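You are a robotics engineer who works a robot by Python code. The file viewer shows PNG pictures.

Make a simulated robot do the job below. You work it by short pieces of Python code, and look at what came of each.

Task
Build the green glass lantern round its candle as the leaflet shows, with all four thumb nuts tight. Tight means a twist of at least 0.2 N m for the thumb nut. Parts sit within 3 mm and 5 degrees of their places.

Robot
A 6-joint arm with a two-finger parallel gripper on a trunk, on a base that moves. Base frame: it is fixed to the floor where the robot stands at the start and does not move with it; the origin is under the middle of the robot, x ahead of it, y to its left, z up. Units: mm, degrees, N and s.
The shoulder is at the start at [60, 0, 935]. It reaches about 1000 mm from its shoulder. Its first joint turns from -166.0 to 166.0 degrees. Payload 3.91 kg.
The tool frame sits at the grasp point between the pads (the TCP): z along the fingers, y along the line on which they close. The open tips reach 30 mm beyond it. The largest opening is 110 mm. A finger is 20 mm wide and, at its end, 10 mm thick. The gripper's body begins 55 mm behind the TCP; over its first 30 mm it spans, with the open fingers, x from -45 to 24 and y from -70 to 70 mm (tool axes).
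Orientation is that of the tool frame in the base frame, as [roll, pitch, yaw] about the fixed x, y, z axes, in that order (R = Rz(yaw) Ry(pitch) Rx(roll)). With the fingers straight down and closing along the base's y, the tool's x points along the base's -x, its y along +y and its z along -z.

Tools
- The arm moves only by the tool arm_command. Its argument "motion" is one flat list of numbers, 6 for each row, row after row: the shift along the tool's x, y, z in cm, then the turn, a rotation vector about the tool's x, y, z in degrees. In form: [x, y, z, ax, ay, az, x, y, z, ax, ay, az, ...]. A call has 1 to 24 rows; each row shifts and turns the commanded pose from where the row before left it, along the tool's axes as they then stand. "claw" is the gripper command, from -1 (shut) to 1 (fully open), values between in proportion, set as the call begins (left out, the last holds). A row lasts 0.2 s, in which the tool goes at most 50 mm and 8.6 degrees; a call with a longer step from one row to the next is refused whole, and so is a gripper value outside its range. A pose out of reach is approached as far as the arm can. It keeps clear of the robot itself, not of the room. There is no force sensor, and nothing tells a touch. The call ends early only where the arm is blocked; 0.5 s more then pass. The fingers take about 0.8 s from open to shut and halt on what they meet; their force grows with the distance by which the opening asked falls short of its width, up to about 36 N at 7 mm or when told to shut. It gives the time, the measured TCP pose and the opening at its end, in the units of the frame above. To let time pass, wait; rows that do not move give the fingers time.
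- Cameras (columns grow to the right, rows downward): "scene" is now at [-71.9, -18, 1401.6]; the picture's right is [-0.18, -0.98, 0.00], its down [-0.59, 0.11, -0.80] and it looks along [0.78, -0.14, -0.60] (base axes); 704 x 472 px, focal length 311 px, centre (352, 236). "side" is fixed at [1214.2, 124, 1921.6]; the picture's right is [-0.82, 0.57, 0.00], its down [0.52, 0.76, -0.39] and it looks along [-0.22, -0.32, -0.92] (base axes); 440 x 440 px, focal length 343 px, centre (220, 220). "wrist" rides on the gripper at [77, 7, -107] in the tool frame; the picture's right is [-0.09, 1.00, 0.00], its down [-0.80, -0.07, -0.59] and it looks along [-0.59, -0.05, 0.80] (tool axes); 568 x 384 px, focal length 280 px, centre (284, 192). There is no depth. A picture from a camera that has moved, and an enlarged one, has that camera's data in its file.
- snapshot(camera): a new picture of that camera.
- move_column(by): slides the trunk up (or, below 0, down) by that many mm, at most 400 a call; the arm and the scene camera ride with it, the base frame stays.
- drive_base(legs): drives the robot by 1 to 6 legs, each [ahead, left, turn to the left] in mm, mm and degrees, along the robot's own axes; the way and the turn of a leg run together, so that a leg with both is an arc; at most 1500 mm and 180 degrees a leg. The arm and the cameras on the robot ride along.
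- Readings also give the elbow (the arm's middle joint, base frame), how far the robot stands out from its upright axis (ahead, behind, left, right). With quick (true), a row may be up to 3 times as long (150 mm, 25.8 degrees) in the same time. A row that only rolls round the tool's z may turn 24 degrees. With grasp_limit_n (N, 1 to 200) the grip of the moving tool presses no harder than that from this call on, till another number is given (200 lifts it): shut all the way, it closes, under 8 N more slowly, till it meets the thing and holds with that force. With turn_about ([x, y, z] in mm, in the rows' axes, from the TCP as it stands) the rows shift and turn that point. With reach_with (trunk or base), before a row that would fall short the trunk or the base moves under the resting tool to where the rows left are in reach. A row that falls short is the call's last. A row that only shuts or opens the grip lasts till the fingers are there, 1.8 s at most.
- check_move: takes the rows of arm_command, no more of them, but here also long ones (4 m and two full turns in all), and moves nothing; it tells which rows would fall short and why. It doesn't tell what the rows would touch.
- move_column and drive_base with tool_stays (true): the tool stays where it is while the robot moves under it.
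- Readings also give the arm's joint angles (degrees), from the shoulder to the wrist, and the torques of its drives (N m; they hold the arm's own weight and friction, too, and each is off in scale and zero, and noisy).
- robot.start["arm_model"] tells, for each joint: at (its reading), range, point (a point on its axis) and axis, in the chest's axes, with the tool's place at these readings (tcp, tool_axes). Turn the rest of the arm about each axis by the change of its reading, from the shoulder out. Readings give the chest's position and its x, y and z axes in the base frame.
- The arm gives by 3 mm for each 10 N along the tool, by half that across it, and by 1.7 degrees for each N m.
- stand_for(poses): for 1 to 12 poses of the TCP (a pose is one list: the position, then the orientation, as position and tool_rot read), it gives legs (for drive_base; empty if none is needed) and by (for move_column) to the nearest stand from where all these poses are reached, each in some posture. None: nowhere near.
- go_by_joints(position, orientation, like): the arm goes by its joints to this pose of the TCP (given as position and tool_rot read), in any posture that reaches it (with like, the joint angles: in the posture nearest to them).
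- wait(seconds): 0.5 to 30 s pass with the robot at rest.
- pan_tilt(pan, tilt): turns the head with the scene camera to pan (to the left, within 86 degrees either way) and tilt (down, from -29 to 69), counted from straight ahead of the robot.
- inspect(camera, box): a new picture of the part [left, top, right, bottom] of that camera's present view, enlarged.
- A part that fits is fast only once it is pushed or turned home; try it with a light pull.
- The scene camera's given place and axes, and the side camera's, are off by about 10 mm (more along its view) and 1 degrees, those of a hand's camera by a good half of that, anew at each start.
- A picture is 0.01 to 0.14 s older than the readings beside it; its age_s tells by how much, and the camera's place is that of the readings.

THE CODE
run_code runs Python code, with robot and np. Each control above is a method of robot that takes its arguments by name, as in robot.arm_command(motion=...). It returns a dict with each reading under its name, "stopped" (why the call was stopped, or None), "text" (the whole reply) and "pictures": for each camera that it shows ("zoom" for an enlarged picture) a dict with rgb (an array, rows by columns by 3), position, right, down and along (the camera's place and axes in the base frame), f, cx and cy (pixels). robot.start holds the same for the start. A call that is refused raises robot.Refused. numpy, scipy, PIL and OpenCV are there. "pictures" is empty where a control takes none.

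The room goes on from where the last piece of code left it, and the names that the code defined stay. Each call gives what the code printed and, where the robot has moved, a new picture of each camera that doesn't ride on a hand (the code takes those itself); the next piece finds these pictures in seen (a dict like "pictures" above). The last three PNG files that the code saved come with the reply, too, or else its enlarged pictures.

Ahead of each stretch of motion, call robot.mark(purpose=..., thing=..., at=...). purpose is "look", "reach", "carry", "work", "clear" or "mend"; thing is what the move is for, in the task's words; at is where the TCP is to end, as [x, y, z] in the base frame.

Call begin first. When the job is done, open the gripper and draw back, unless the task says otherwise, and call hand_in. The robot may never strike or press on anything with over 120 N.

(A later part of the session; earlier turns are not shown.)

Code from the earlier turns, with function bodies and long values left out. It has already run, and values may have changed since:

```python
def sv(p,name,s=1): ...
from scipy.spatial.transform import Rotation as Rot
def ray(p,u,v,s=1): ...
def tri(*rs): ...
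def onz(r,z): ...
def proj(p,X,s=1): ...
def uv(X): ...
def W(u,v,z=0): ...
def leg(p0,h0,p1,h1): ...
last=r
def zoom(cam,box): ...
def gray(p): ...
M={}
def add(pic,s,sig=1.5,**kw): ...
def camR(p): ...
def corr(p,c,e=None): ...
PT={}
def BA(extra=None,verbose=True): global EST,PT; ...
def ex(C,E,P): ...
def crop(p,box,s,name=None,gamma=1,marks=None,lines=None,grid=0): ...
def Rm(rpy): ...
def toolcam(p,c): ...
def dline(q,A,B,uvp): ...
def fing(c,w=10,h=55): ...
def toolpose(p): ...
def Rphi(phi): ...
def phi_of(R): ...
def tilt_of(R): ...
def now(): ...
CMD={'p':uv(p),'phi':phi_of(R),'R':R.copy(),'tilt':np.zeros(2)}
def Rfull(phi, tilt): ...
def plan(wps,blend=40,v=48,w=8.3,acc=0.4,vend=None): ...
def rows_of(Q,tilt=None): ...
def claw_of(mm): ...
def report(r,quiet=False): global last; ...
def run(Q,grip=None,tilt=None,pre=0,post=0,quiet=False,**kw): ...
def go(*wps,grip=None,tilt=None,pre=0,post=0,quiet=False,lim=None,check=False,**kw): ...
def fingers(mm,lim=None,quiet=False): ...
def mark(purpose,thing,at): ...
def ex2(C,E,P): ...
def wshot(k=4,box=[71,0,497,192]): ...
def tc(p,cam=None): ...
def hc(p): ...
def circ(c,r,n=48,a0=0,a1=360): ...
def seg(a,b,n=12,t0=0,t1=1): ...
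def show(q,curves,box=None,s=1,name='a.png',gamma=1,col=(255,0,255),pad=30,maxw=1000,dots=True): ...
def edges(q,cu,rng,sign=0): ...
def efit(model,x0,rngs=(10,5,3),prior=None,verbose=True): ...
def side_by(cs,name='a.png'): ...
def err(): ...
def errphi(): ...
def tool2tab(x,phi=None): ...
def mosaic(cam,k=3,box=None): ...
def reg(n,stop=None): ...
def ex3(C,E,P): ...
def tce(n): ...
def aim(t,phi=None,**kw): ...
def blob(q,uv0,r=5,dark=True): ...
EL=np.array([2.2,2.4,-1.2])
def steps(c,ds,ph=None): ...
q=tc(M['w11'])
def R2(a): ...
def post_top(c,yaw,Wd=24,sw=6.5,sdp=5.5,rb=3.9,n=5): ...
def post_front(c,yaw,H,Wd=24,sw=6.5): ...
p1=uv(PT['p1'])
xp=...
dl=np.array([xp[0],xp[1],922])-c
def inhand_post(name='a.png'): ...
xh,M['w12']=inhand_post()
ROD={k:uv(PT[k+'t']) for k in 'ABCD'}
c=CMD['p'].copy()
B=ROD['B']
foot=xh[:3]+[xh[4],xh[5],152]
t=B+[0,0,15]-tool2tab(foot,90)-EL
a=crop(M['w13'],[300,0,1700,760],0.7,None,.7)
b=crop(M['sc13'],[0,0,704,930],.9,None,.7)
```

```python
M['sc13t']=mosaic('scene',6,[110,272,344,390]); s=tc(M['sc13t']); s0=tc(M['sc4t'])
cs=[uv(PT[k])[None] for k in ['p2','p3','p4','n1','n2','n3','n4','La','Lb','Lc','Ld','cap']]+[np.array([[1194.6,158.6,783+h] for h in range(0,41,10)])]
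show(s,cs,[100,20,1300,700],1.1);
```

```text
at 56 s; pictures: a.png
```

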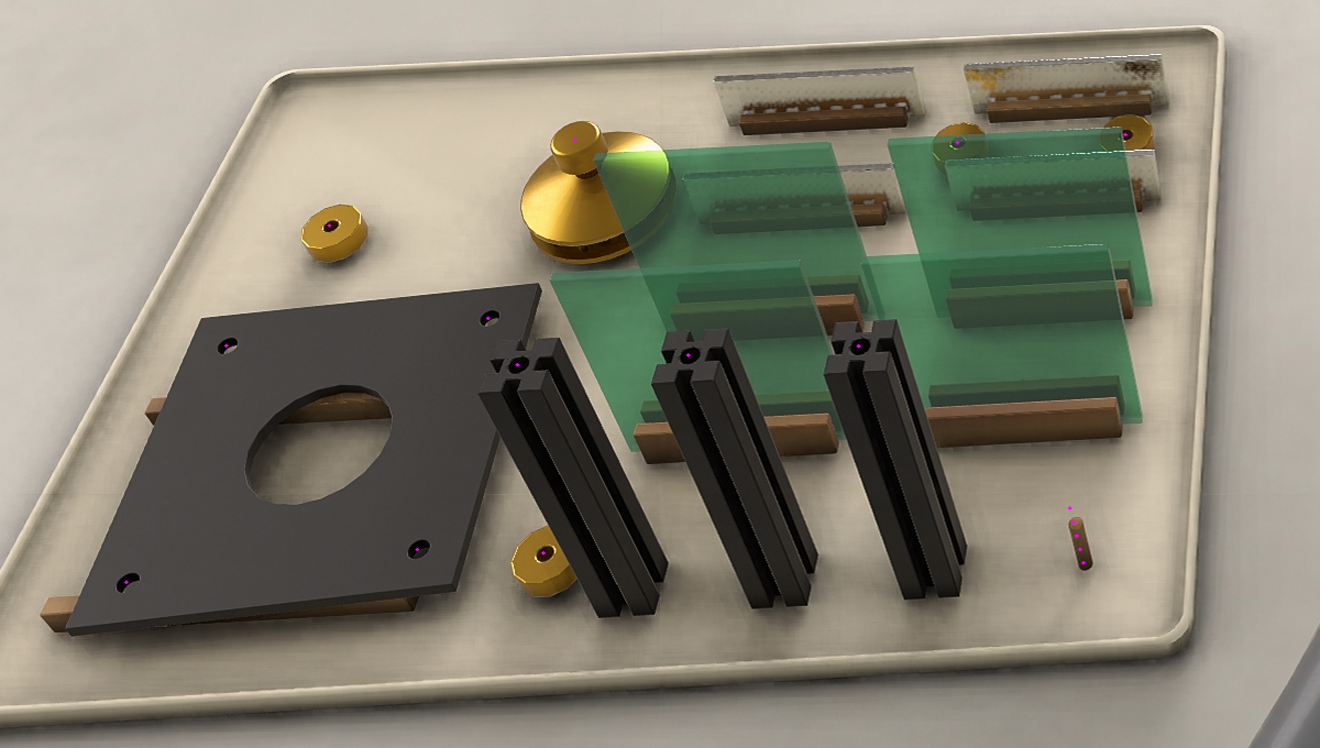

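```python
def hdir(q,X):
    d=(np.array(X)-q['position']); d[2]=0; d/=np.linalg.norm(d); return d,np.array([-d[1],d[0],0])
def rod_model(q,T,x,z0,z1):
    d,n=hdir(q,T); cs=[]
    for sg in (-1,1):
        cs.append(seg(T+n*(x[0]+sg*x[2]+x[1]*z0/170)-[0,0,z0],T+n*(x[0]+sg*x[2]+x[1]*z1/170)-[0,0,z1],16))
    return cs
def rod_fit(q,T,z0=14,z1=90,rngs=(9,4,2),x0=0):
    x=efit(lambda x:[(q,c) for c in rod_model(q,T,x,z0,z1)],[x0,0,3],rngs=rngs,prior=[9,.6,.3],verbose=False)
    return x,rod_model(q,T,x,z0,z1)
def post_model(q,F,yaw,x,z0=3,z1=95):
    d,n=hdir(q,F); R=R2(yaw); K=np.array([[a,b,0] for a in(-10.95,10.95) for b in (-10.95,10.95)])@R.T
    o=q['position']; an=[((F+k-o)@n)/((F+k-o)@d) for k in K]; cs=[]
    for k,sg in ((K[np.argmin(an)],-1),(K[np.argmax(an)],1)):
        cs.append(seg(F+k+n*(x[0]+sg*x[2]+x[1]*z0/152)+[0,0,z0],F+k+n*(x[0]+sg*x[2]+x[1]*z1/152)+[0,0,z1],18))
    return cs
def post_fit(q,F,yaw,rngs=(9,4,2),z0=3,z1=95):
    x=efit(lambda x:[(q,c) for c in post_model(q,F,yaw,x,z0,z1)],[0,0,0],rngs=rngs,prior=[9,3,.3],verbose=False)
    return x,post_model(q,F,yaw,x,z0,z1)
def post_offset(w,s,T,foot,name='a.png',zr=((25,150),(14,90))):
    t,R=toolpose(w); F=uv(t+R@foot); A=[];b=[];ov=[]
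    for q,z in zip((tc(w),tc(s)),zr):
        xr,c1=rod_fit(q,T,*z); xp,c2=post_fit(q,F,phi_of(R)); d,n=hdir(q,T)
        dd=(F-T)@n+xp[0]-xr[0]; A.append(n[:2]); b.append(dd); print('rod',xr,'post',xp,'n',n,'d %.2f'%dd)
        ov.append(show(q,c1+c2,name=None,maxw=700,gamma=.7))
    o=np.linalg.solve(np.array(A),np.array(b)); print('foot-tip',o,'by given pose',F-T)
    if name: side_by(ov,name)
    return o
xh,_=inhand_post(None); foot=xh[:3]+[xh[4],xh[5],152]
o=post_offset(M['w13'],M['sc13'],ROD['B'],foot)
```

```text
fit [  7.63   0.46 147.33   8.68  -8.24  -8.76] med res 0.36 sd [0.55 0.09 2.28 0.44 0.36 0.24]
foot in tool [ -0.61  -8.3  299.33]
rod [ 0.55 -0.29  2.93] post [ 2.7  -5.25 -0.87] n [ 1.   -0.05  0.  ] d -6.45
rod [-0.46  0.05  2.91] post [-0.59 -0.44 -0.11] n [ 0.79 -0.62  0.  ] d -4.79
foot-tip [-6.49 -0.5 ] by given pose [  -8.79   -3.64 -148.19]
at 56 s; pictures: a.png
```

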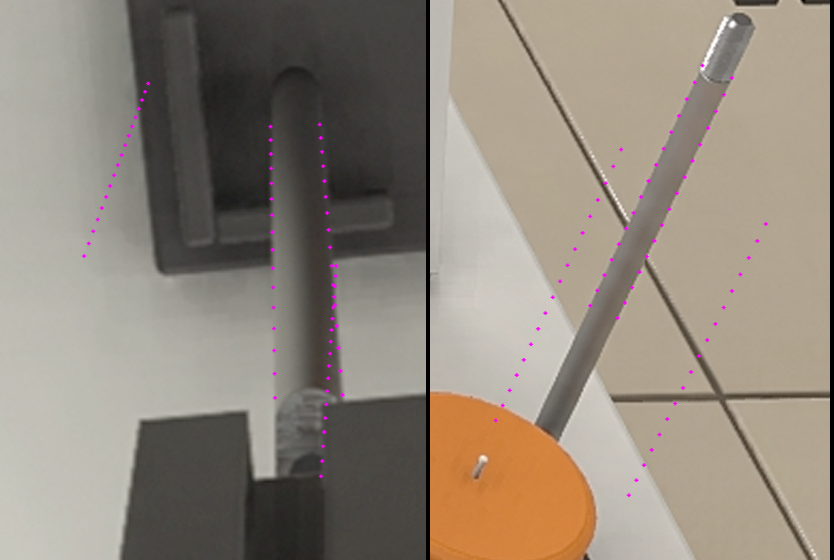

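```python
def inhand_post(z0,name=None,x0=None):
    w=wshot(box=[213,0,355,288]); h=hc(w)
    def mdl(x):
        R=Rot.from_rotvec([-x[5]/152,x[4]/152,0]).as_matrix()@R2(x[3]-90)
        cs=post_top(np.zeros(3),0,21.9,5.4,4.9,3.5)+post_front(np.zeros(3),0,-152,21.9,5.4)
        return [(h,cu@R.T+x[:3]) for cu in cs]
    x=efit(mdl,[0,0,z0,0,0,0] if x0 is None else x0,rngs=(20,10,5,3) if x0 is None else (8,4,3))
    print('foot in tool',x[:3]+[x[4],x[5],152])
    if name: show(h,[m[1] for m in mdl(x)],gamma=.6,maxw=800,name=name)
    return x
xh=inhand_post(-15,x0=[.77,-.08,-15,-.1,.25,.5]); foot=xh[:3]+[xh[4],xh[5],152]
o=post_offset(M['w13'],M['sc13'],ROD['B'],foot)
```

```text
fit [  0.5   -0.03 -14.79  -0.05   0.38   0.28] med res 0.28 sd [0.14 0.02 0.18 0.14 0.12 0.08]
foot in tool [  0.88   0.25 137.21]
rod [ 0.55 -0.29  2.93] post [-0.01 -0.93 -0.05] n [ 1.   -0.05  0.  ] d -1.41
rod [-0.46  0.05  2.91] post [-0.83 -0.62 -0.11] n [ 0.79 -0.62  0.  ] d 0.15
foot-tip [-1.52 -2.17] by given pose [-0.95 -2.05 13.96]
at 56 s; pictures: a.png
```

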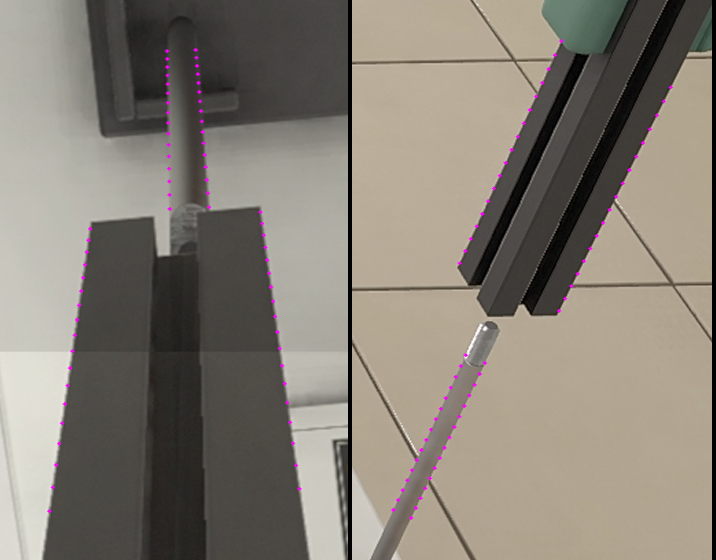

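```python
go(CMD['p']+[2.2,2.45,-10],tilt=(-.3,-.12),v=8)
def look2(box=[452,212,569,369],wbox=[213,0,355,192]): return wshot(box=wbox),mosaic('scene',6,box)
w,s=look2(); o=post_offset(w,s,ROD['B'],foot)
```

```text
t 56.7 at [ 578.46   29.48 1101.58] err [ 2.11  0.47 -2.14] dphi 0.15 tilt [-0.34 -0.03] open 21.9  
   J [52.4, 51.9, 0.0, 44.9, -0.2, 83.0, -42.4] T [0.63, -27.96, 0.08, -10.55, -1.0, 0.08, -0.12] trunk [-510.0, 30.0]
rod [0.19 0.45 3.09] post [-0.01  0.64 -0.04] n [ 0.99 -0.11  0.  ] d 0.86
rod [-0.54  0.1   2.9 ] post [-0.8   0.47 -0.09] n [ 0.79 -0.62  0.  ] d 0.41
foot-tip [0.92 0.51] by given pose [1.1  0.31 3.83]
at 57 s; pictures: scene, side, a.png
```

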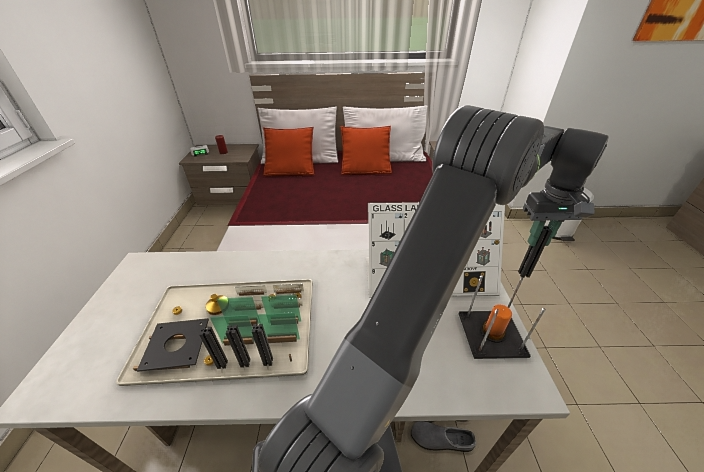

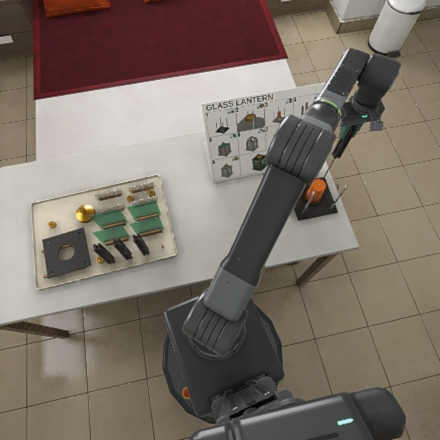

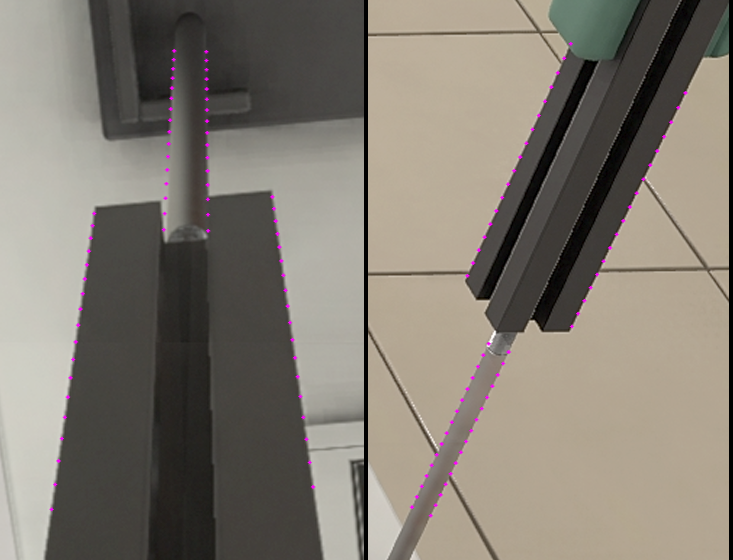

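```python
c=CMD['p'].copy()
run(steps(c,[(-.6,-.2,-1.5),(-.6,-.2,-4),(-.6,-.2,-7),(-.6,-.2,-10.5),(-.6,-.2,-14)]))
xh2=inhand_post(0,x0=xh)
w,s=look2(); o=post_offset(w,s,ROD['B'],foot,zr=((70,160),(30,100)))
```

```text
t 58.2 at [ 577.19   29.98 1087.32] err [ 1.44  1.17 -2.4 ] dphi 0.11 tilt [-0.27  0.01] open 21.9  
   J [52.5, 52.4, 0.0, 46.0, -0.2, 81.3, -42.5] T [0.16, -28.54, -0.28, -10.49, -1.09, 0.05, -0.09] trunk [-510.0, 30.0]
fit [  0.52  -0.02 -14.81  -0.04   0.38   0.26] med res 0.36 sd [0.15 0.02 0.19 0.14 0.12 0.08]
foot in tool [  0.89   0.24 137.19]
rod [-0.27  0.35  3.13] post [-0.02  0.46 -0.05] n [ 1.   -0.09  0.  ] d 0.16
rod [-0.56  0.09  2.89] post [-0.48  0.42 -0.08] n [ 0.79 -0.62  0.  ] d -0.48
foot-tip [0.26 1.1 ] by given pose [ -0.01   0.9  -10.43]
at 58 s; pictures: scene, side, a.png
```

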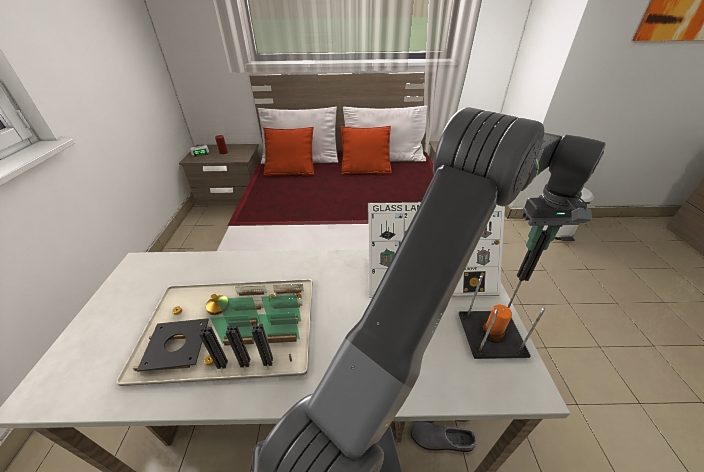

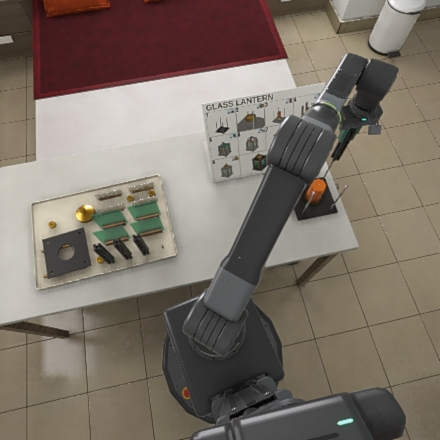

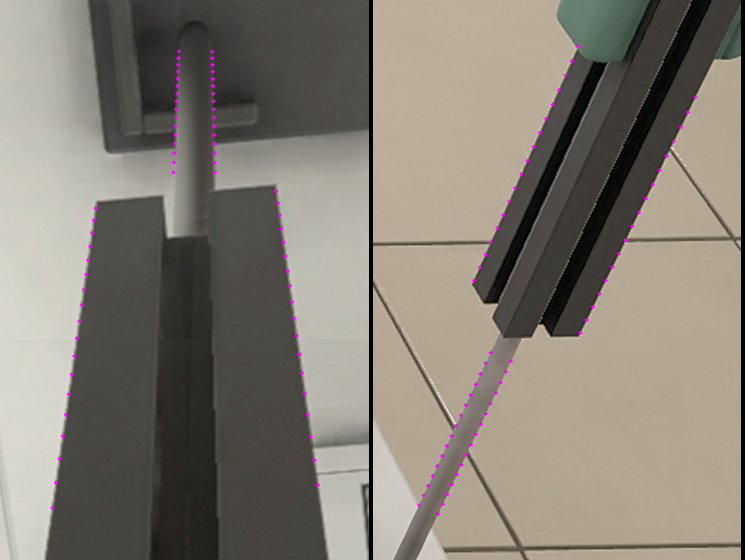

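```python
t=np.array([574.7,27.5,938.5])
go(t,v=22,tilt=(-.15,-.05))
w,s=look2(box=[440,268,557,346],wbox=[213,0,355,192]); sd_=zoom('side',[275,150,350,225]); sd_['cam']='side'
a=crop(w,[0,0,568,600],1,None,.6); b=crop(s,[0,0,704,472],1.2,None,.6); a['ov']=a['rgb']; b['ov']=b['rgb']; side_by([a,b])
q=tc(s); print([rod_fit(q,ROD[k])[0] for k in 'ACD'])
```

```text
t 60.3 at [577.08  29.61 937.16] err [ 2.38  2.11 -1.34] dphi 0.02 tilt [-0.1  -0.18] open 21.9  
   J [52.7, 62.0, 0.0, 53.0, 0.0, 64.9, -42.6] T [2.07, -29.41, 0.0, -9.91, -1.18, -0.39, -0.16] trunk [-510.0, 30.0]
[array([-0.54,  0.07,  3.04]), array([-0.68,  0.03,  3.07]), array([-0.61,  0.09,  2.94])]
at 60 s; pictures: scene, side, a.png
```

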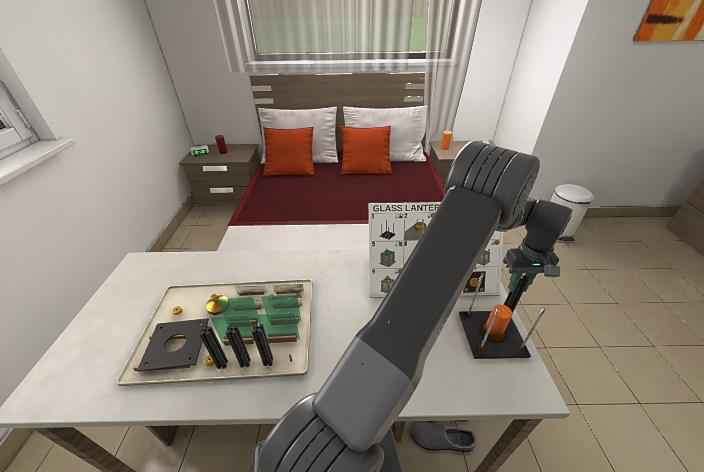

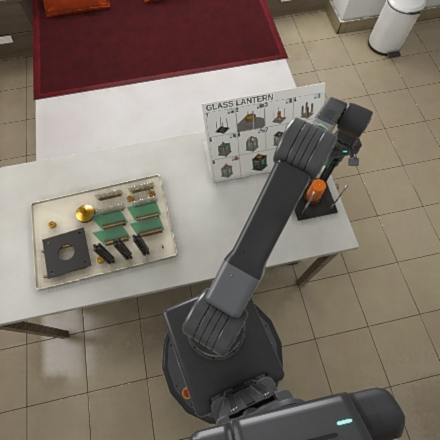

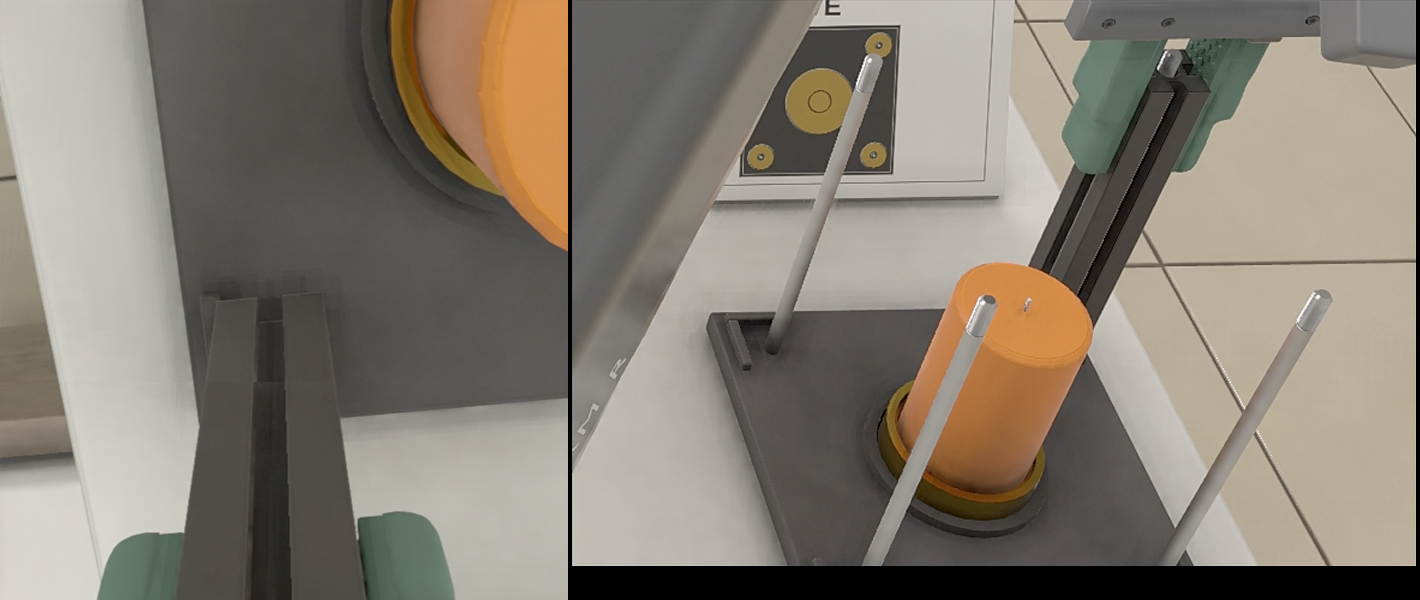

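```python
c=CMD['p'].copy()
run(steps(c,[(.1,-.1,-3),(.2,-.2,-7),(.2,-.2,-10.5),(.2,-.2,-13)]))
xh2=inhand_post(0,x0=xh)
```

```text
t 61.2 at [576.53  29.1  926.51] err [1.63 1.8  1.01] dphi 0.16 tilt [0.05 0.06] open 21.9  
   J [52.6, 62.8, 0.0, 53.1, 0.0, 63.9, -42.5] T [0.33, -25.17, -0.24, -7.74, -0.59, -0.23, -0.13] trunk [-510.0, 30.0]
fit [  0.6    0.01 -14.92  -0.13   0.29   0.31] med res 0.54 sd [0.14 0.03 0.2  0.16 0.12 0.12]
foot in tool [  0.9    0.32 137.08]
at 61 s; pictures: scene, side, 238_zoom.png, 239_zoom.png, 240_zoom.png
```

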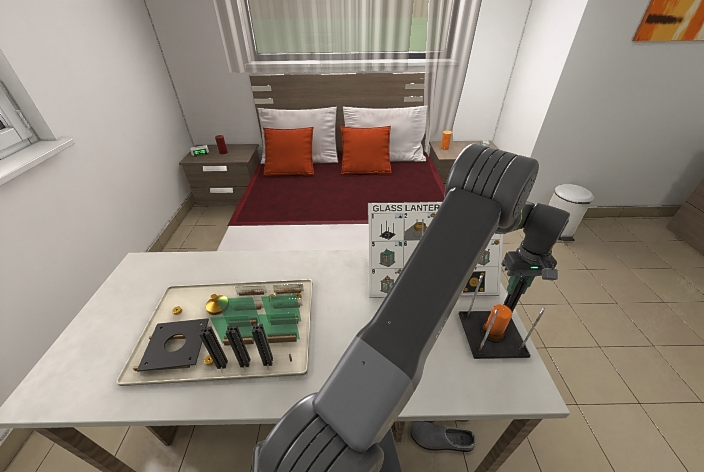

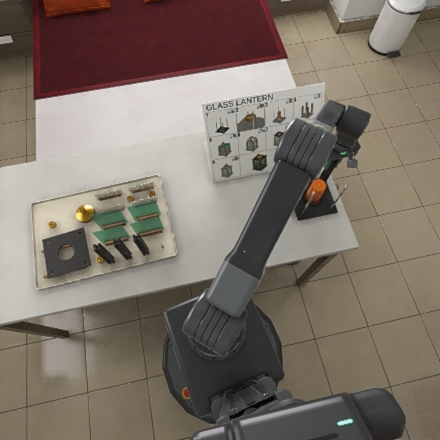

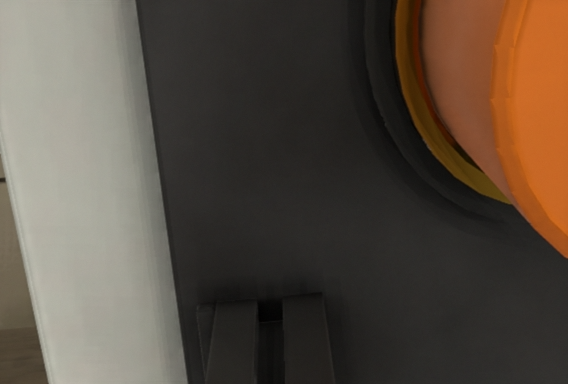

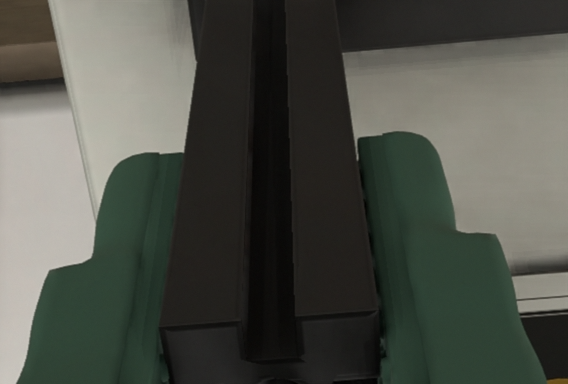

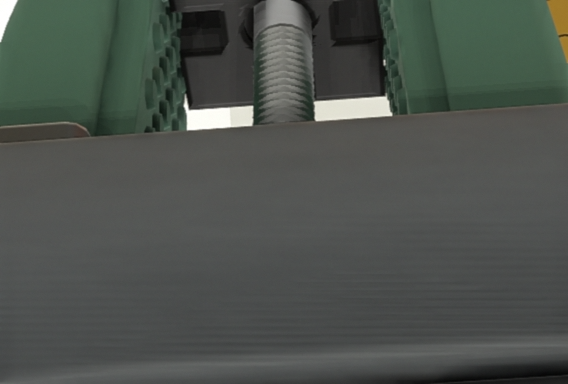

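```python
def pick_post(i,prev):
    mark('clear',prev,(*CMD['p'][:2],1020))
    fingers(38,quiet=True)
    c=CMD['p'].copy(); P=uv(PT['p%d'%i])
    mark('reach','corner post %d'%i,(P[0],P[1],920))
    t=np.r_[P[:2],990]-[1.7,0.8,0]
    go((c[0],c[1],1030),(t[0]-60,t[1]-8,1025,92.75),(*t,92.75),blend=[35,50],v=49.5,tilt=(0,0))
    w=wshot(box=[213,0,355,192]); q=tc(w)
    x=efit(lambda x:[(q,cu) for cu in post_top([x[0],x[1],935],x[2],21.9,5.4,4.9,3.5)+post_front([x[0],x[1],935],x[2],152,21.9,5.4)],[P[0],P[1],2.7],rngs=(14,6,3))
    assert np.abs(x[:2]-P[:2]).max()<3 and abs(x[2]-2.7)<5
    c=uv(now()[0]); t=CMD['p']+np.r_[x[:2]-c[:2],0]+[0.2,-0.5,0]; t[2]=921; ph=CMD['phi']+(90+x[2]-phi_of(now()[1]))
    go((t[0],t[1],965,ph),(*t,ph),v=30,quiet=True)
    fingers(0,lim=200)
    return inhand_post(-15,'a.png')
xh=pick_post(2,'corner post 1')
```

```text
t 66.8 at [1253.58  159.62  989.7 ] err [ 1.14 -1.38 -0.3 ] dphi -0.40 tilt [ 0.11 -0.23] open 38.0  
   J [-30.0, 27.5, 0.0, 110.9, 0.0, 41.3, 37.7] T [0.52, -14.17, -0.14, -6.31, -0.56, 0.0, -0.15] trunk [-510.0, 30.0]
fit [1254.65  162.33    2.54] med res 0.65 sd [0.03 0.05 0.23]
t 69.6 at [1255.8   165.54  921.62] err [2.09 2.33 0.62] dphi -0.08 tilt [ 0.11 -0.32] open 21.9  
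   J [-30.7, 37.3, 0.0, 113.7, -0.1, 28.7, 37.9] T [0.3, -16.07, 0.06, -3.51, -0.35, 0.07, -0.08] trunk [-510.0, 30.0]
fit [ -2.23   0.03 -12.65   0.22   0.3   -0.19] med res 0.31 sd [0.16 0.02 0.21 0.14 0.13 0.08]
foot in tool [ -1.93  -0.16 139.35]
at 70 s; pictures: scene, side, a.png
```

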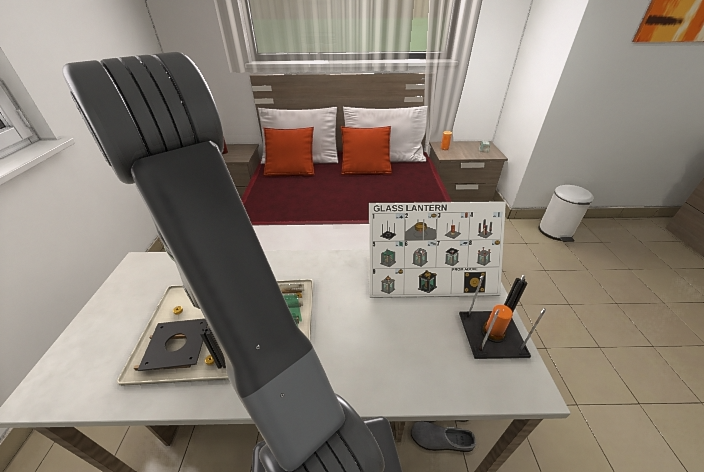

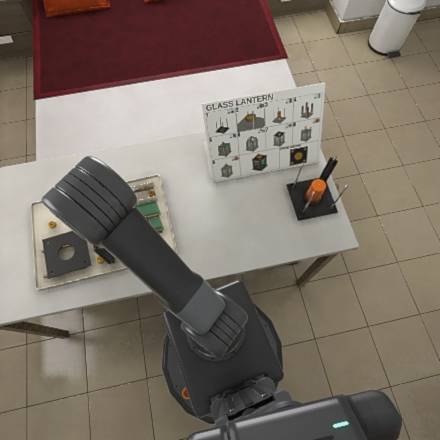

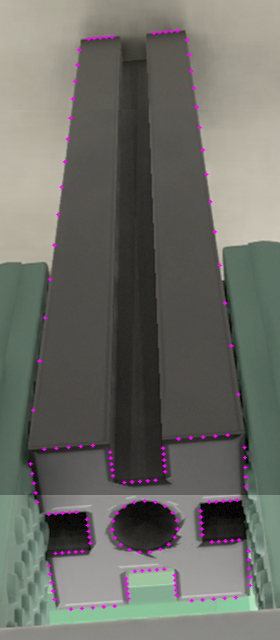

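```python
EH=np.array([1.6,0.8,-2.0])
def carry_post(i,k,gap=9):
    global foot,xh
    c=CMD['p'].copy(); T=ROD[k]; foot=xh[:3]+[xh[4],xh[5],152]
    mark('carry','corner post %d'%i,(T[0],T[1],927))
    t=T+[0,0,gap]-tool2tab(foot,90)-EH
    go((c[0],c[1],c[2]+115),(800,t[1]+(c[1]-t[1])*.3,1145),(t[0],t[1],1143,90),(*t,90),blend=[70,70,22],v=49.5,tilt=(-.1,-.05))
    xh=inhand_post(0,x0=xh); foot=xh[:3]+[xh[4],xh[5],152]
    return sight(k)
def sight(k,zr=((45,155),(18,90))):
    T=ROD[k]; sc=robot.snapshot(camera='scene')['pictures']['scene']; sc['cam']='scene'; pc=proj(tc(sc),T+[0,0,10])
    w,s=look2(box=[pc[0]-58,pc[1]-39,pc[0]+59,pc[1]+39]); M['lw'],M['ls']=w,s
    return post_offset(w,s,T,foot,zr=zr)
o=carry_post(2,'D')
```

```text
t 74.3 at [ 577.75  140.18 1111.3 ] err [ 2.78 -0.55  0.59] dphi 0.05 tilt [ 0.04 -0.08] open 21.9  
   J [59.9, 42.2, 0.0, 60.8, 0.1, 77.0, -49.7] T [0.25, -24.23, 0.23, -10.09, -0.95, 0.09, -0.13] trunk [-510.0, 30.0]
fit [ -2.44   0.03 -12.56   0.12   0.52   0.01] med res 0.33 sd [0.14 0.02 0.19 0.14 0.14 0.08]
foot in tool [ -1.91   0.04 139.44]
rod [0.38 0.01 3.06] post [-0.01  0.01  0.01] n [ 1.  -0.1  0. ] d 1.23
rod [-0.58  0.11  2.94] post [-1.03 -0.02 -0.08] n [ 0.72 -0.7   0.  ] d 1.67
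foot-tip [ 1.11 -1.25] by given pose [ 1.47 -1.53 11.51]
at 74 s; pictures: scene, side, a.png
```

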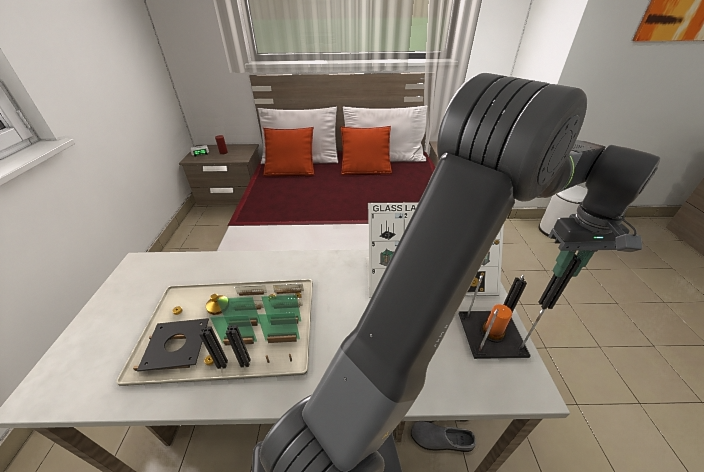

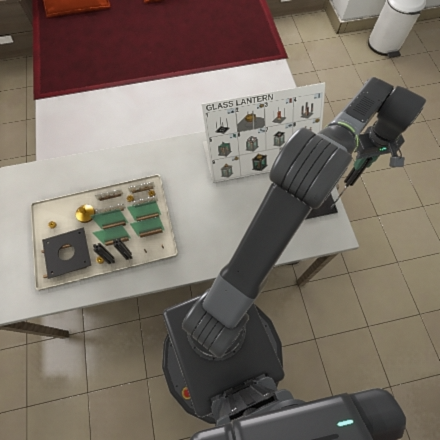

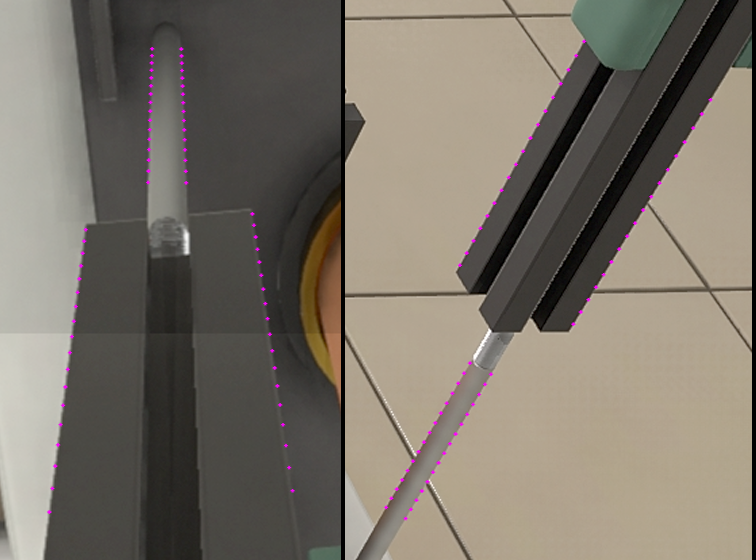

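```python
def enter_post(k,o):
    global xh
    c=CMD['p'].copy(); a,b=-o; zt=ROD[k][2]+foot[2]+1.2   # commanded z at which the foot meets the tip
    z=lambda g: zt+g-c[2]
    run(steps(c,[(a,b,z(5.5)),(a,b,z(2.5)),(a,b,z(0)),(a,b,z(-2.5)),(a,b,z(-6)),(a,b,z(-10))]))
    x2=inhand_post(0,x0=xh); e=err()
    ok=abs(x2[2]-xh[2])<0.7 and e[2]<1.8
    print('entered' if ok else 'NOT entered'); return ok
ok=enter_post('D',o); o2=sight('D',zr=((70,160),(30,100)))
```

```text
t 75.7 at [ 574.53  142.15 1090.5 ] err [ 0.67  0.17 -0.5 ] dphi -0.01 tilt [ 0.28 -0.1 ] open 21.9  
   J [60.2, 43.3, 0.0, 62.3, 0.1, 74.4, -50.1] T [0.47, -25.07, -0.05, -9.75, -1.15, 0.03, -0.12] trunk [-510.0, 30.0]
fit [ -2.44   0.03 -12.56   0.11   0.5    0.04] med res 0.35 sd [0.14 0.02 0.19 0.14 0.14 0.08]
foot in tool [ -1.94   0.07 139.44]
entered
rod [-0.86  0.3   3.05] post [ 0.03 -0.67  0.01] n [ 1.   -0.05  0.  ] d -0.28
rod [-0.59  0.12  2.94] post [-0.31 -0.3  -0.06] n [ 0.72 -0.7   0.  ] d -0.82
foot-tip [-0.24  0.93] by given pose [-1.15  0.4  -9.3 ]
at 76 s; pictures: scene, side, a.png
```

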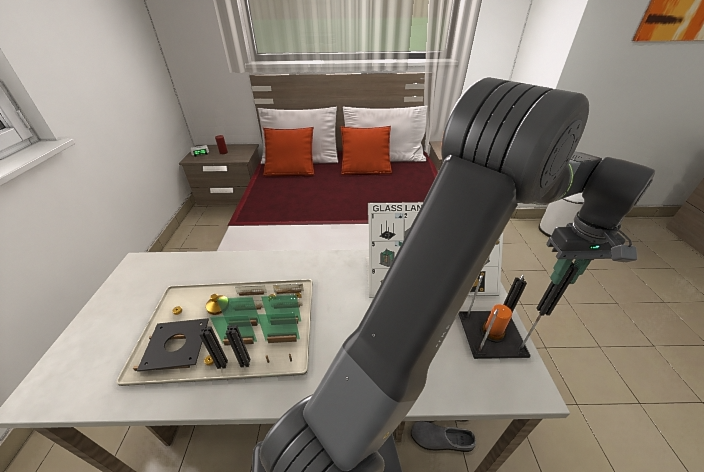

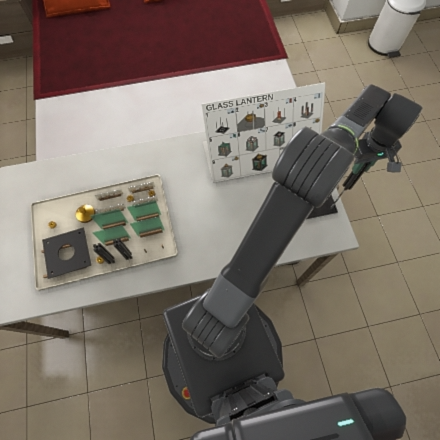

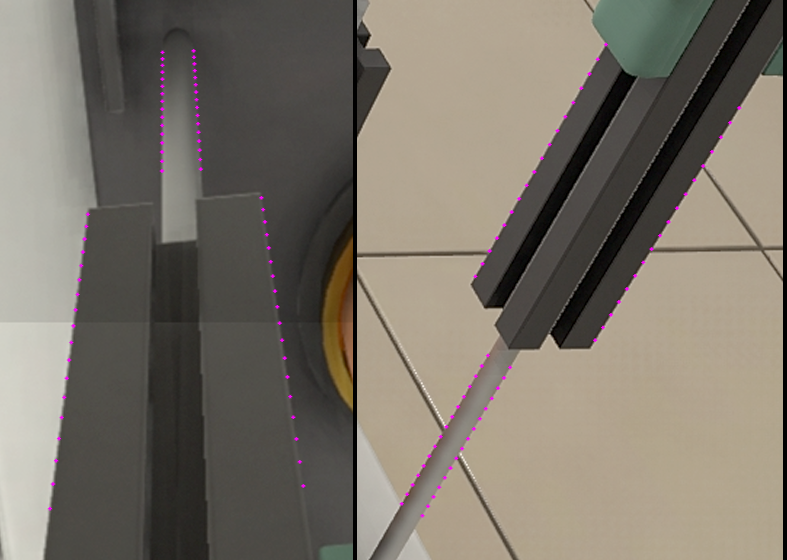

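```python
def seat_post(k,E=(1.9,1.5)):
    T=ROD[k]; mid=tool2tab([xh[0]+xh[4]/2,xh[1]+xh[5]/2,0],90); zs=789.4+foot[2]
    t=np.array([T[0]-mid[0]-E[0],T[1]-mid[1]-E[1],zs+11])
    Q=plan([t],v=24,vend=0.3); Q=np.r_[Q,steps(t,[(0,0,-4),(0,0,-8),(0,0,-10.5),(0,0,-12.3)])]
    run(Q,tilt=(-.1,-.05)); x2=inhand_post(0,x0=xh)
    fz=uv(now()[0])[2]-(x2[2]+152); print('foot z %.1f'%fz)
    s=mosaic('scene',6,[440,290,557,368]); q=tc(s); print('rods',[rod_fit(q,ROD[j])[0][0].round(2) for j in 'AC'])
    crop(s,[0,0,704,472],1.2,'a.png',.6); return fz
seat_post('D')
```

```text
t 78.5 at [576.22 143.17 928.91] err [1.75 2.9  1.37] dphi -0.01 tilt [-0.07 -0.  ] open 21.9  
   J [60.0, 55.2, 0.0, 69.5, -0.1, 55.2, -49.8] T [0.65, -23.93, -0.27, -8.46, -0.6, -0.89, -0.16] trunk [-510.0, 30.0]
fit [ -2.15   0.05 -12.99  -0.02  -0.03   0.19] med res 0.49 sd [0.17 0.03 0.23 0.16 0.13 0.12]
foot in tool [ -2.18   0.24 139.01]
foot z 789.9
rods [np.float64(1.79), np.float64(-0.63)]
at 79 s; pictures: scene, side, a.png
```

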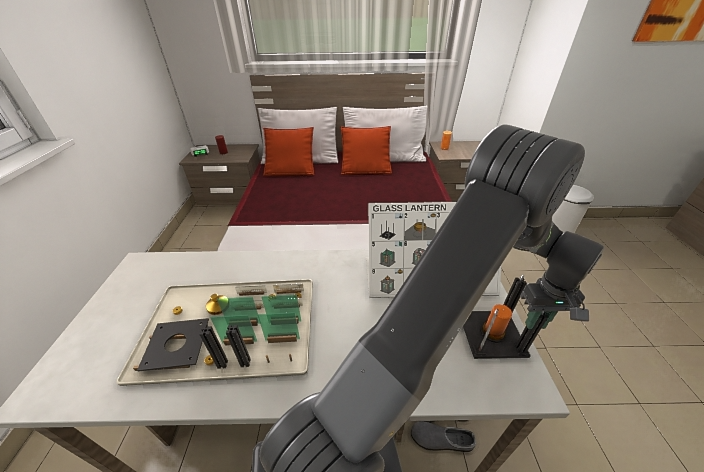

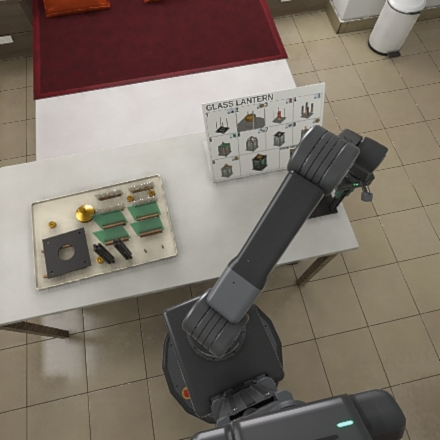

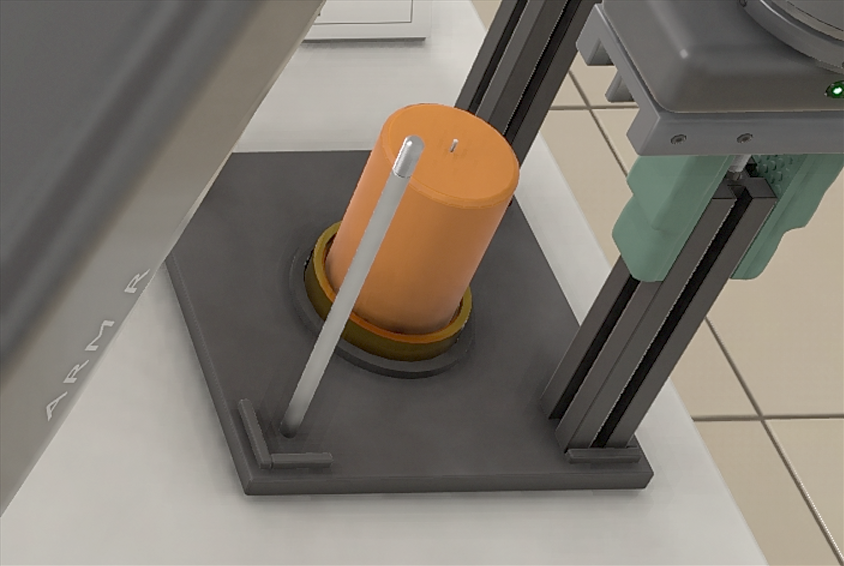

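```python
def pick_post(i,prev):
    mark('clear',prev,(*CMD['p'][:2],1020))
    fingers(38,quiet=True)
    c=CMD['p'].copy(); P=uv(PT['p%d'%i])
    mark('reach','corner post %d'%i,(P[0],P[1],920))
    t=np.r_[P[:2],990]-[1.7,0.8,0]
    go((c[0],c[1],1030),(t[0]-60,t[1]-8,1025,92.8),(*t,92.8),blend=[35,50],v=49.5,tilt=(0,0))
    w=wshot(box=[213,0,355,192]); q=tc(w)
    x=efit(lambda x:[(q,cu) for cu in post_top([x[0],x[1],935],x[2],21.9,5.4,4.9,3.5)+post_front([x[0],x[1],935],x[2],152,21.9,5.4)],[P[0],P[1],2.7],rngs=(14,6,3))
    assert np.abs(x[:2]-P[:2]).max()<3 and abs(x[2]-2.7)<5
    t=np.r_[(x[:2]+P[:2])/2-[1.8,1.5],921]; ph=90+x[2]+.1
    go((t[0],t[1],965,ph),(*t,ph),v=30,quiet=True)
    fingers(0,lim=200)
    x=inhand_post(-14,'b.png')
    assert abs(last['opening']-21.9)<1 and np.abs(x[[0,1,4,5]]).max()<3.5 and abs(x[2]+14)<4
    return x
xh=pick_post(3,'corner post 2')
o=carry_post(3,'A')
```

```text
t 84.4 at [1315.81  164.88  991.89] err [3.43 1.13 1.89] dphi -0.06 tilt [0.06 0.15] open 37.7  
   J [-37.3, 30.1, 0.0, 105.7, 0.3, 44.1, 44.5] T [0.5, -15.53, 0.14, -6.03, -0.61, -0.11, -0.17] trunk [-510.0, 30.0]
fit [1314.66  165.4     2.77] med res 0.51 sd [0.03 0.04 0.2 ]
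t 87.1 at [1313.81  164.84  922.61] err [1.24 1.36 1.61] dphi -0.14 tilt [0.24 0.06] open 21.8  
   J [-37.0, 39.3, 0.0, 108.0, 0.5, 32.6, 44.0] T [0.66, -18.45, 0.0, -4.56, -0.43, 0.03, -0.14] trunk [-510.0, 30.0]
fit [  0.44  -0.07 -11.99   0.02  -0.34   0.55] med res 0.31 sd [0.14 0.02 0.2  0.14 0.11 0.08]
foot in tool [  0.1    0.48 140.01]
t 91.8 at [ 686.82   28.23 1111.22] err [ 2.39 -0.8  -0.32] dphi 0.24 tilt [0.16 0.12] open 21.8  
   J [44.7, 41.3, 0.0, 62.1, 0.0, 76.6, -34.7] T [0.05, -24.5, -0.11, -10.02, -0.98, 0.06, -0.13] trunk [-510.0, 30.0]
fit [  0.28  -0.03 -11.95   0.    -0.28   0.3 ] med res 0.33 sd [0.15 0.02 0.21 0.15 0.12 0.08]
foot in tool [ -0.01   0.27 140.05]
rod [1.62 0.2  3.01] post [ 0.02 -0.78 -0.04] n [ 1.   -0.08  0.  ] d -0.51
rod [-0.5   0.08  3.03] post [-1.9  -0.5  -0.13] n [ 0.86 -0.51  0.  ] d 0.17
foot-tip [-0.62 -1.36] by given pose [ 0.98 -1.41 10.64]
at 92 s; pictures: scene, side, b.png, a.png
```

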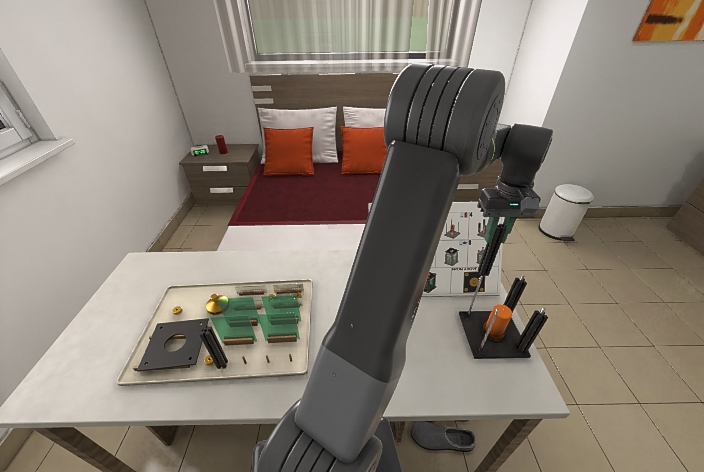

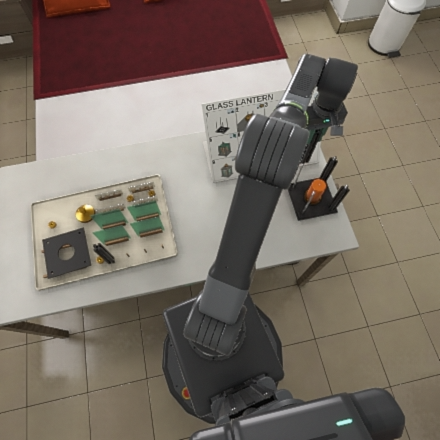

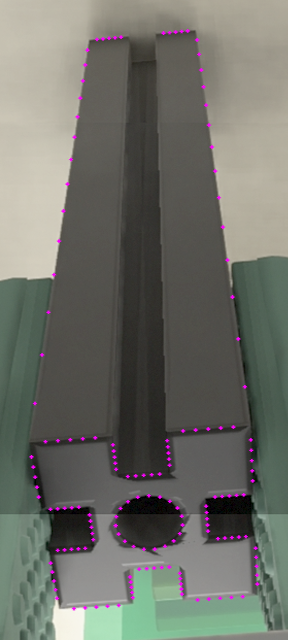

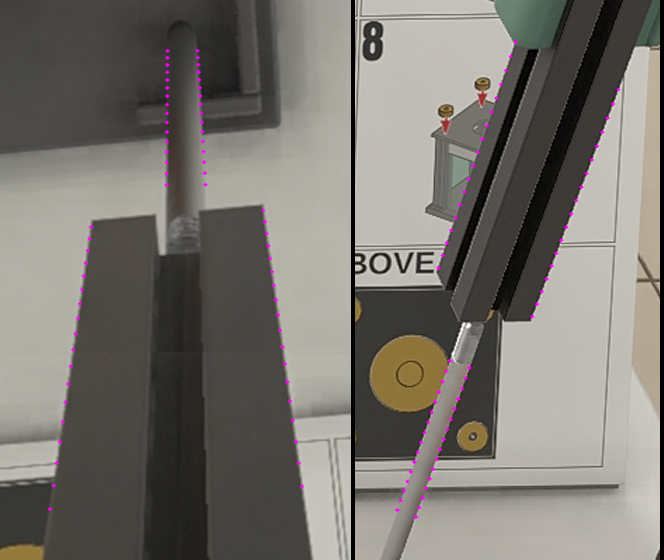

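```python
ok=enter_post('A',o+[0,0.5])
if ok: seat_post('A',(1.9,1.9))
```

```text
t 93.2 at [ 686.54   31.58 1092.21] err [1.48 1.68 0.43] dphi 0.14 tilt [ 0.05 -0.01] open 21.8  
   J [44.8, 42.0, 0.0, 64.3, 0.0, 73.6, -34.8] T [0.07, -23.96, 0.0, -9.82, -1.06, 0.27, -0.13] trunk [-510.0, 30.0]
fit [  0.3   -0.02 -11.98  -0.01  -0.3    0.29] med res 0.30 sd [0.14 0.02 0.19 0.14 0.11 0.08]
foot in tool [ -0.     0.28 140.02]
entered
t 96.0 at [686.54  30.13 928.73] err [2.06 2.23 0.57] dphi 0.16 tilt [0.13 0.12] open 21.8  
   J [44.8, 54.4, 0.0, 71.1, 0.0, 54.6, -34.8] T [1.62, -22.76, -0.2, -7.11, -0.77, -0.45, -0.22] trunk [-510.0, 30.0]
fit [  0.48  -0.04 -12.25   0.22  -0.45   0.32] med res 0.41 sd [0.13 0.03 0.19 0.14 0.11 0.12]
foot in tool [  0.03   0.28 139.75]
foot z 789.0
rods [np.float64(0.09), np.float64(-0.66)]
at 96 s; pictures: scene, side, a.png
```

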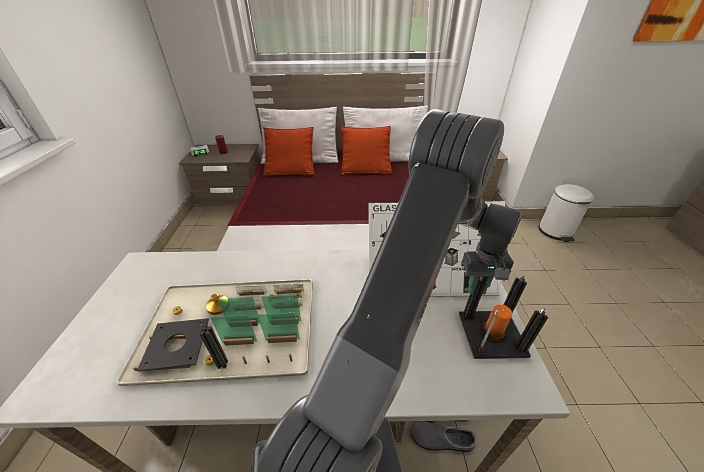

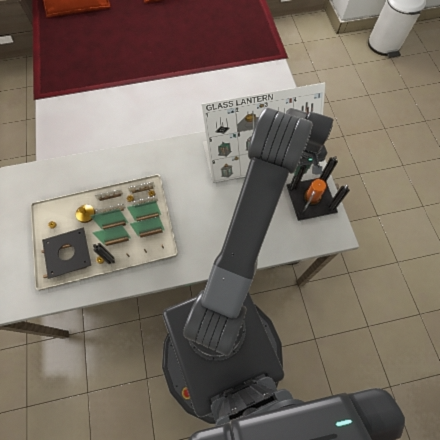

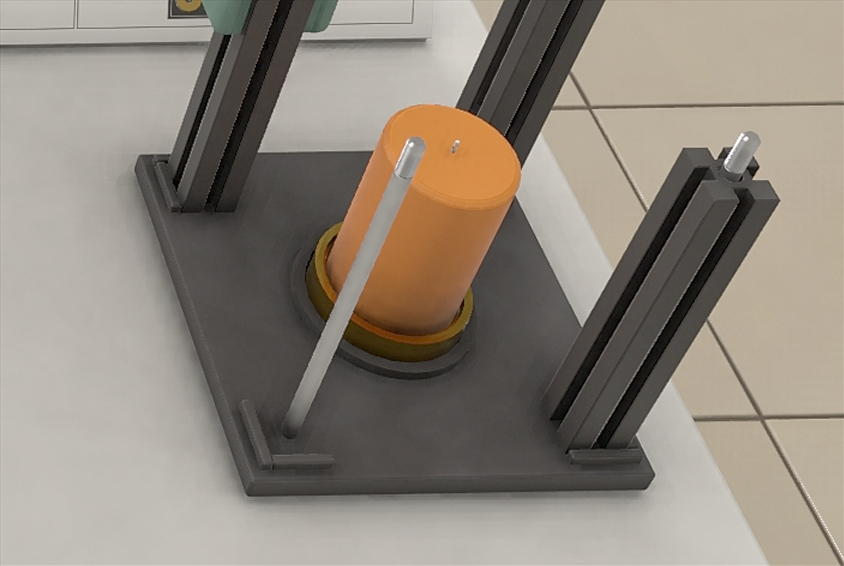

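```python
xh=pick_post(4,'corner post 3')
o=carry_post(4,'C')
```

```text
t 101.3 at [1370.53  166.87  991.68] err [-1.63  0.24  1.68] dphi -0.26 tilt [ 0.05 -0.06] open 37.8  
   J [-42.7, 33.4, 0.0, 99.9, 0.0, 46.6, 50.3] T [0.45, -17.95, 0.0, -6.61, -0.6, 0.0, -0.13] trunk [-510.0, 30.0]
fit [1373.88  168.19    2.53] med res 0.35 sd [0.02 0.04 0.18]
t 103.3 at [1372.77  165.87  920.25] err [ 0.7  -0.44 -0.75] dphi -0.03 tilt [-0.03 -0.11] open 21.9  
   J [-42.8, 42.1, 0.0, 101.6, 0.0, 36.2, 50.3] T [0.9, -19.73, -0.08, -4.32, -0.5, 0.17, -0.19] trunk [-510.0, 30.0]
fit [  1.03  -0.05 -12.88   0.01   0.36   0.53] med res 0.40 sd [0.17 0.02 0.23 0.15 0.13 0.08]
foot in tool [  1.39   0.48 139.12]
t 108.3 at [ 685.03  137.78 1110.06] err [ 0.72  0.11 -0.52] dphi -0.03 tilt [-0.06 -0.04] open 21.9  
   J [51.7, 31.9, 0.0, 78.0, -0.2, 70.0, -41.5] T [0.65, -19.74, -0.45, -9.76, -0.89, 0.11, -0.15] trunk [-510.0, 30.0]
fit [  1.11  -0.   -13.25  -0.06   0.48   0.22] med res 0.47 sd [0.17 0.02 0.24 0.14 0.13 0.13]
foot in tool [  1.59   0.21 138.75]
rod [-0.7   0.18  3.03] post [ 0.15 -0.97  0.1 ] n [ 1.   -0.07  0.  ] d -0.38
rod [-0.72  0.08  3.06] post [-0.42 -0.03  0.45] n [ 0.8  -0.59  0.  ] d -0.38
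foot-tip [-0.37  0.13] by given pose [-1.28 -0.58 10.85]
at 108 s; pictures: scene, side, b.png, a.png
```

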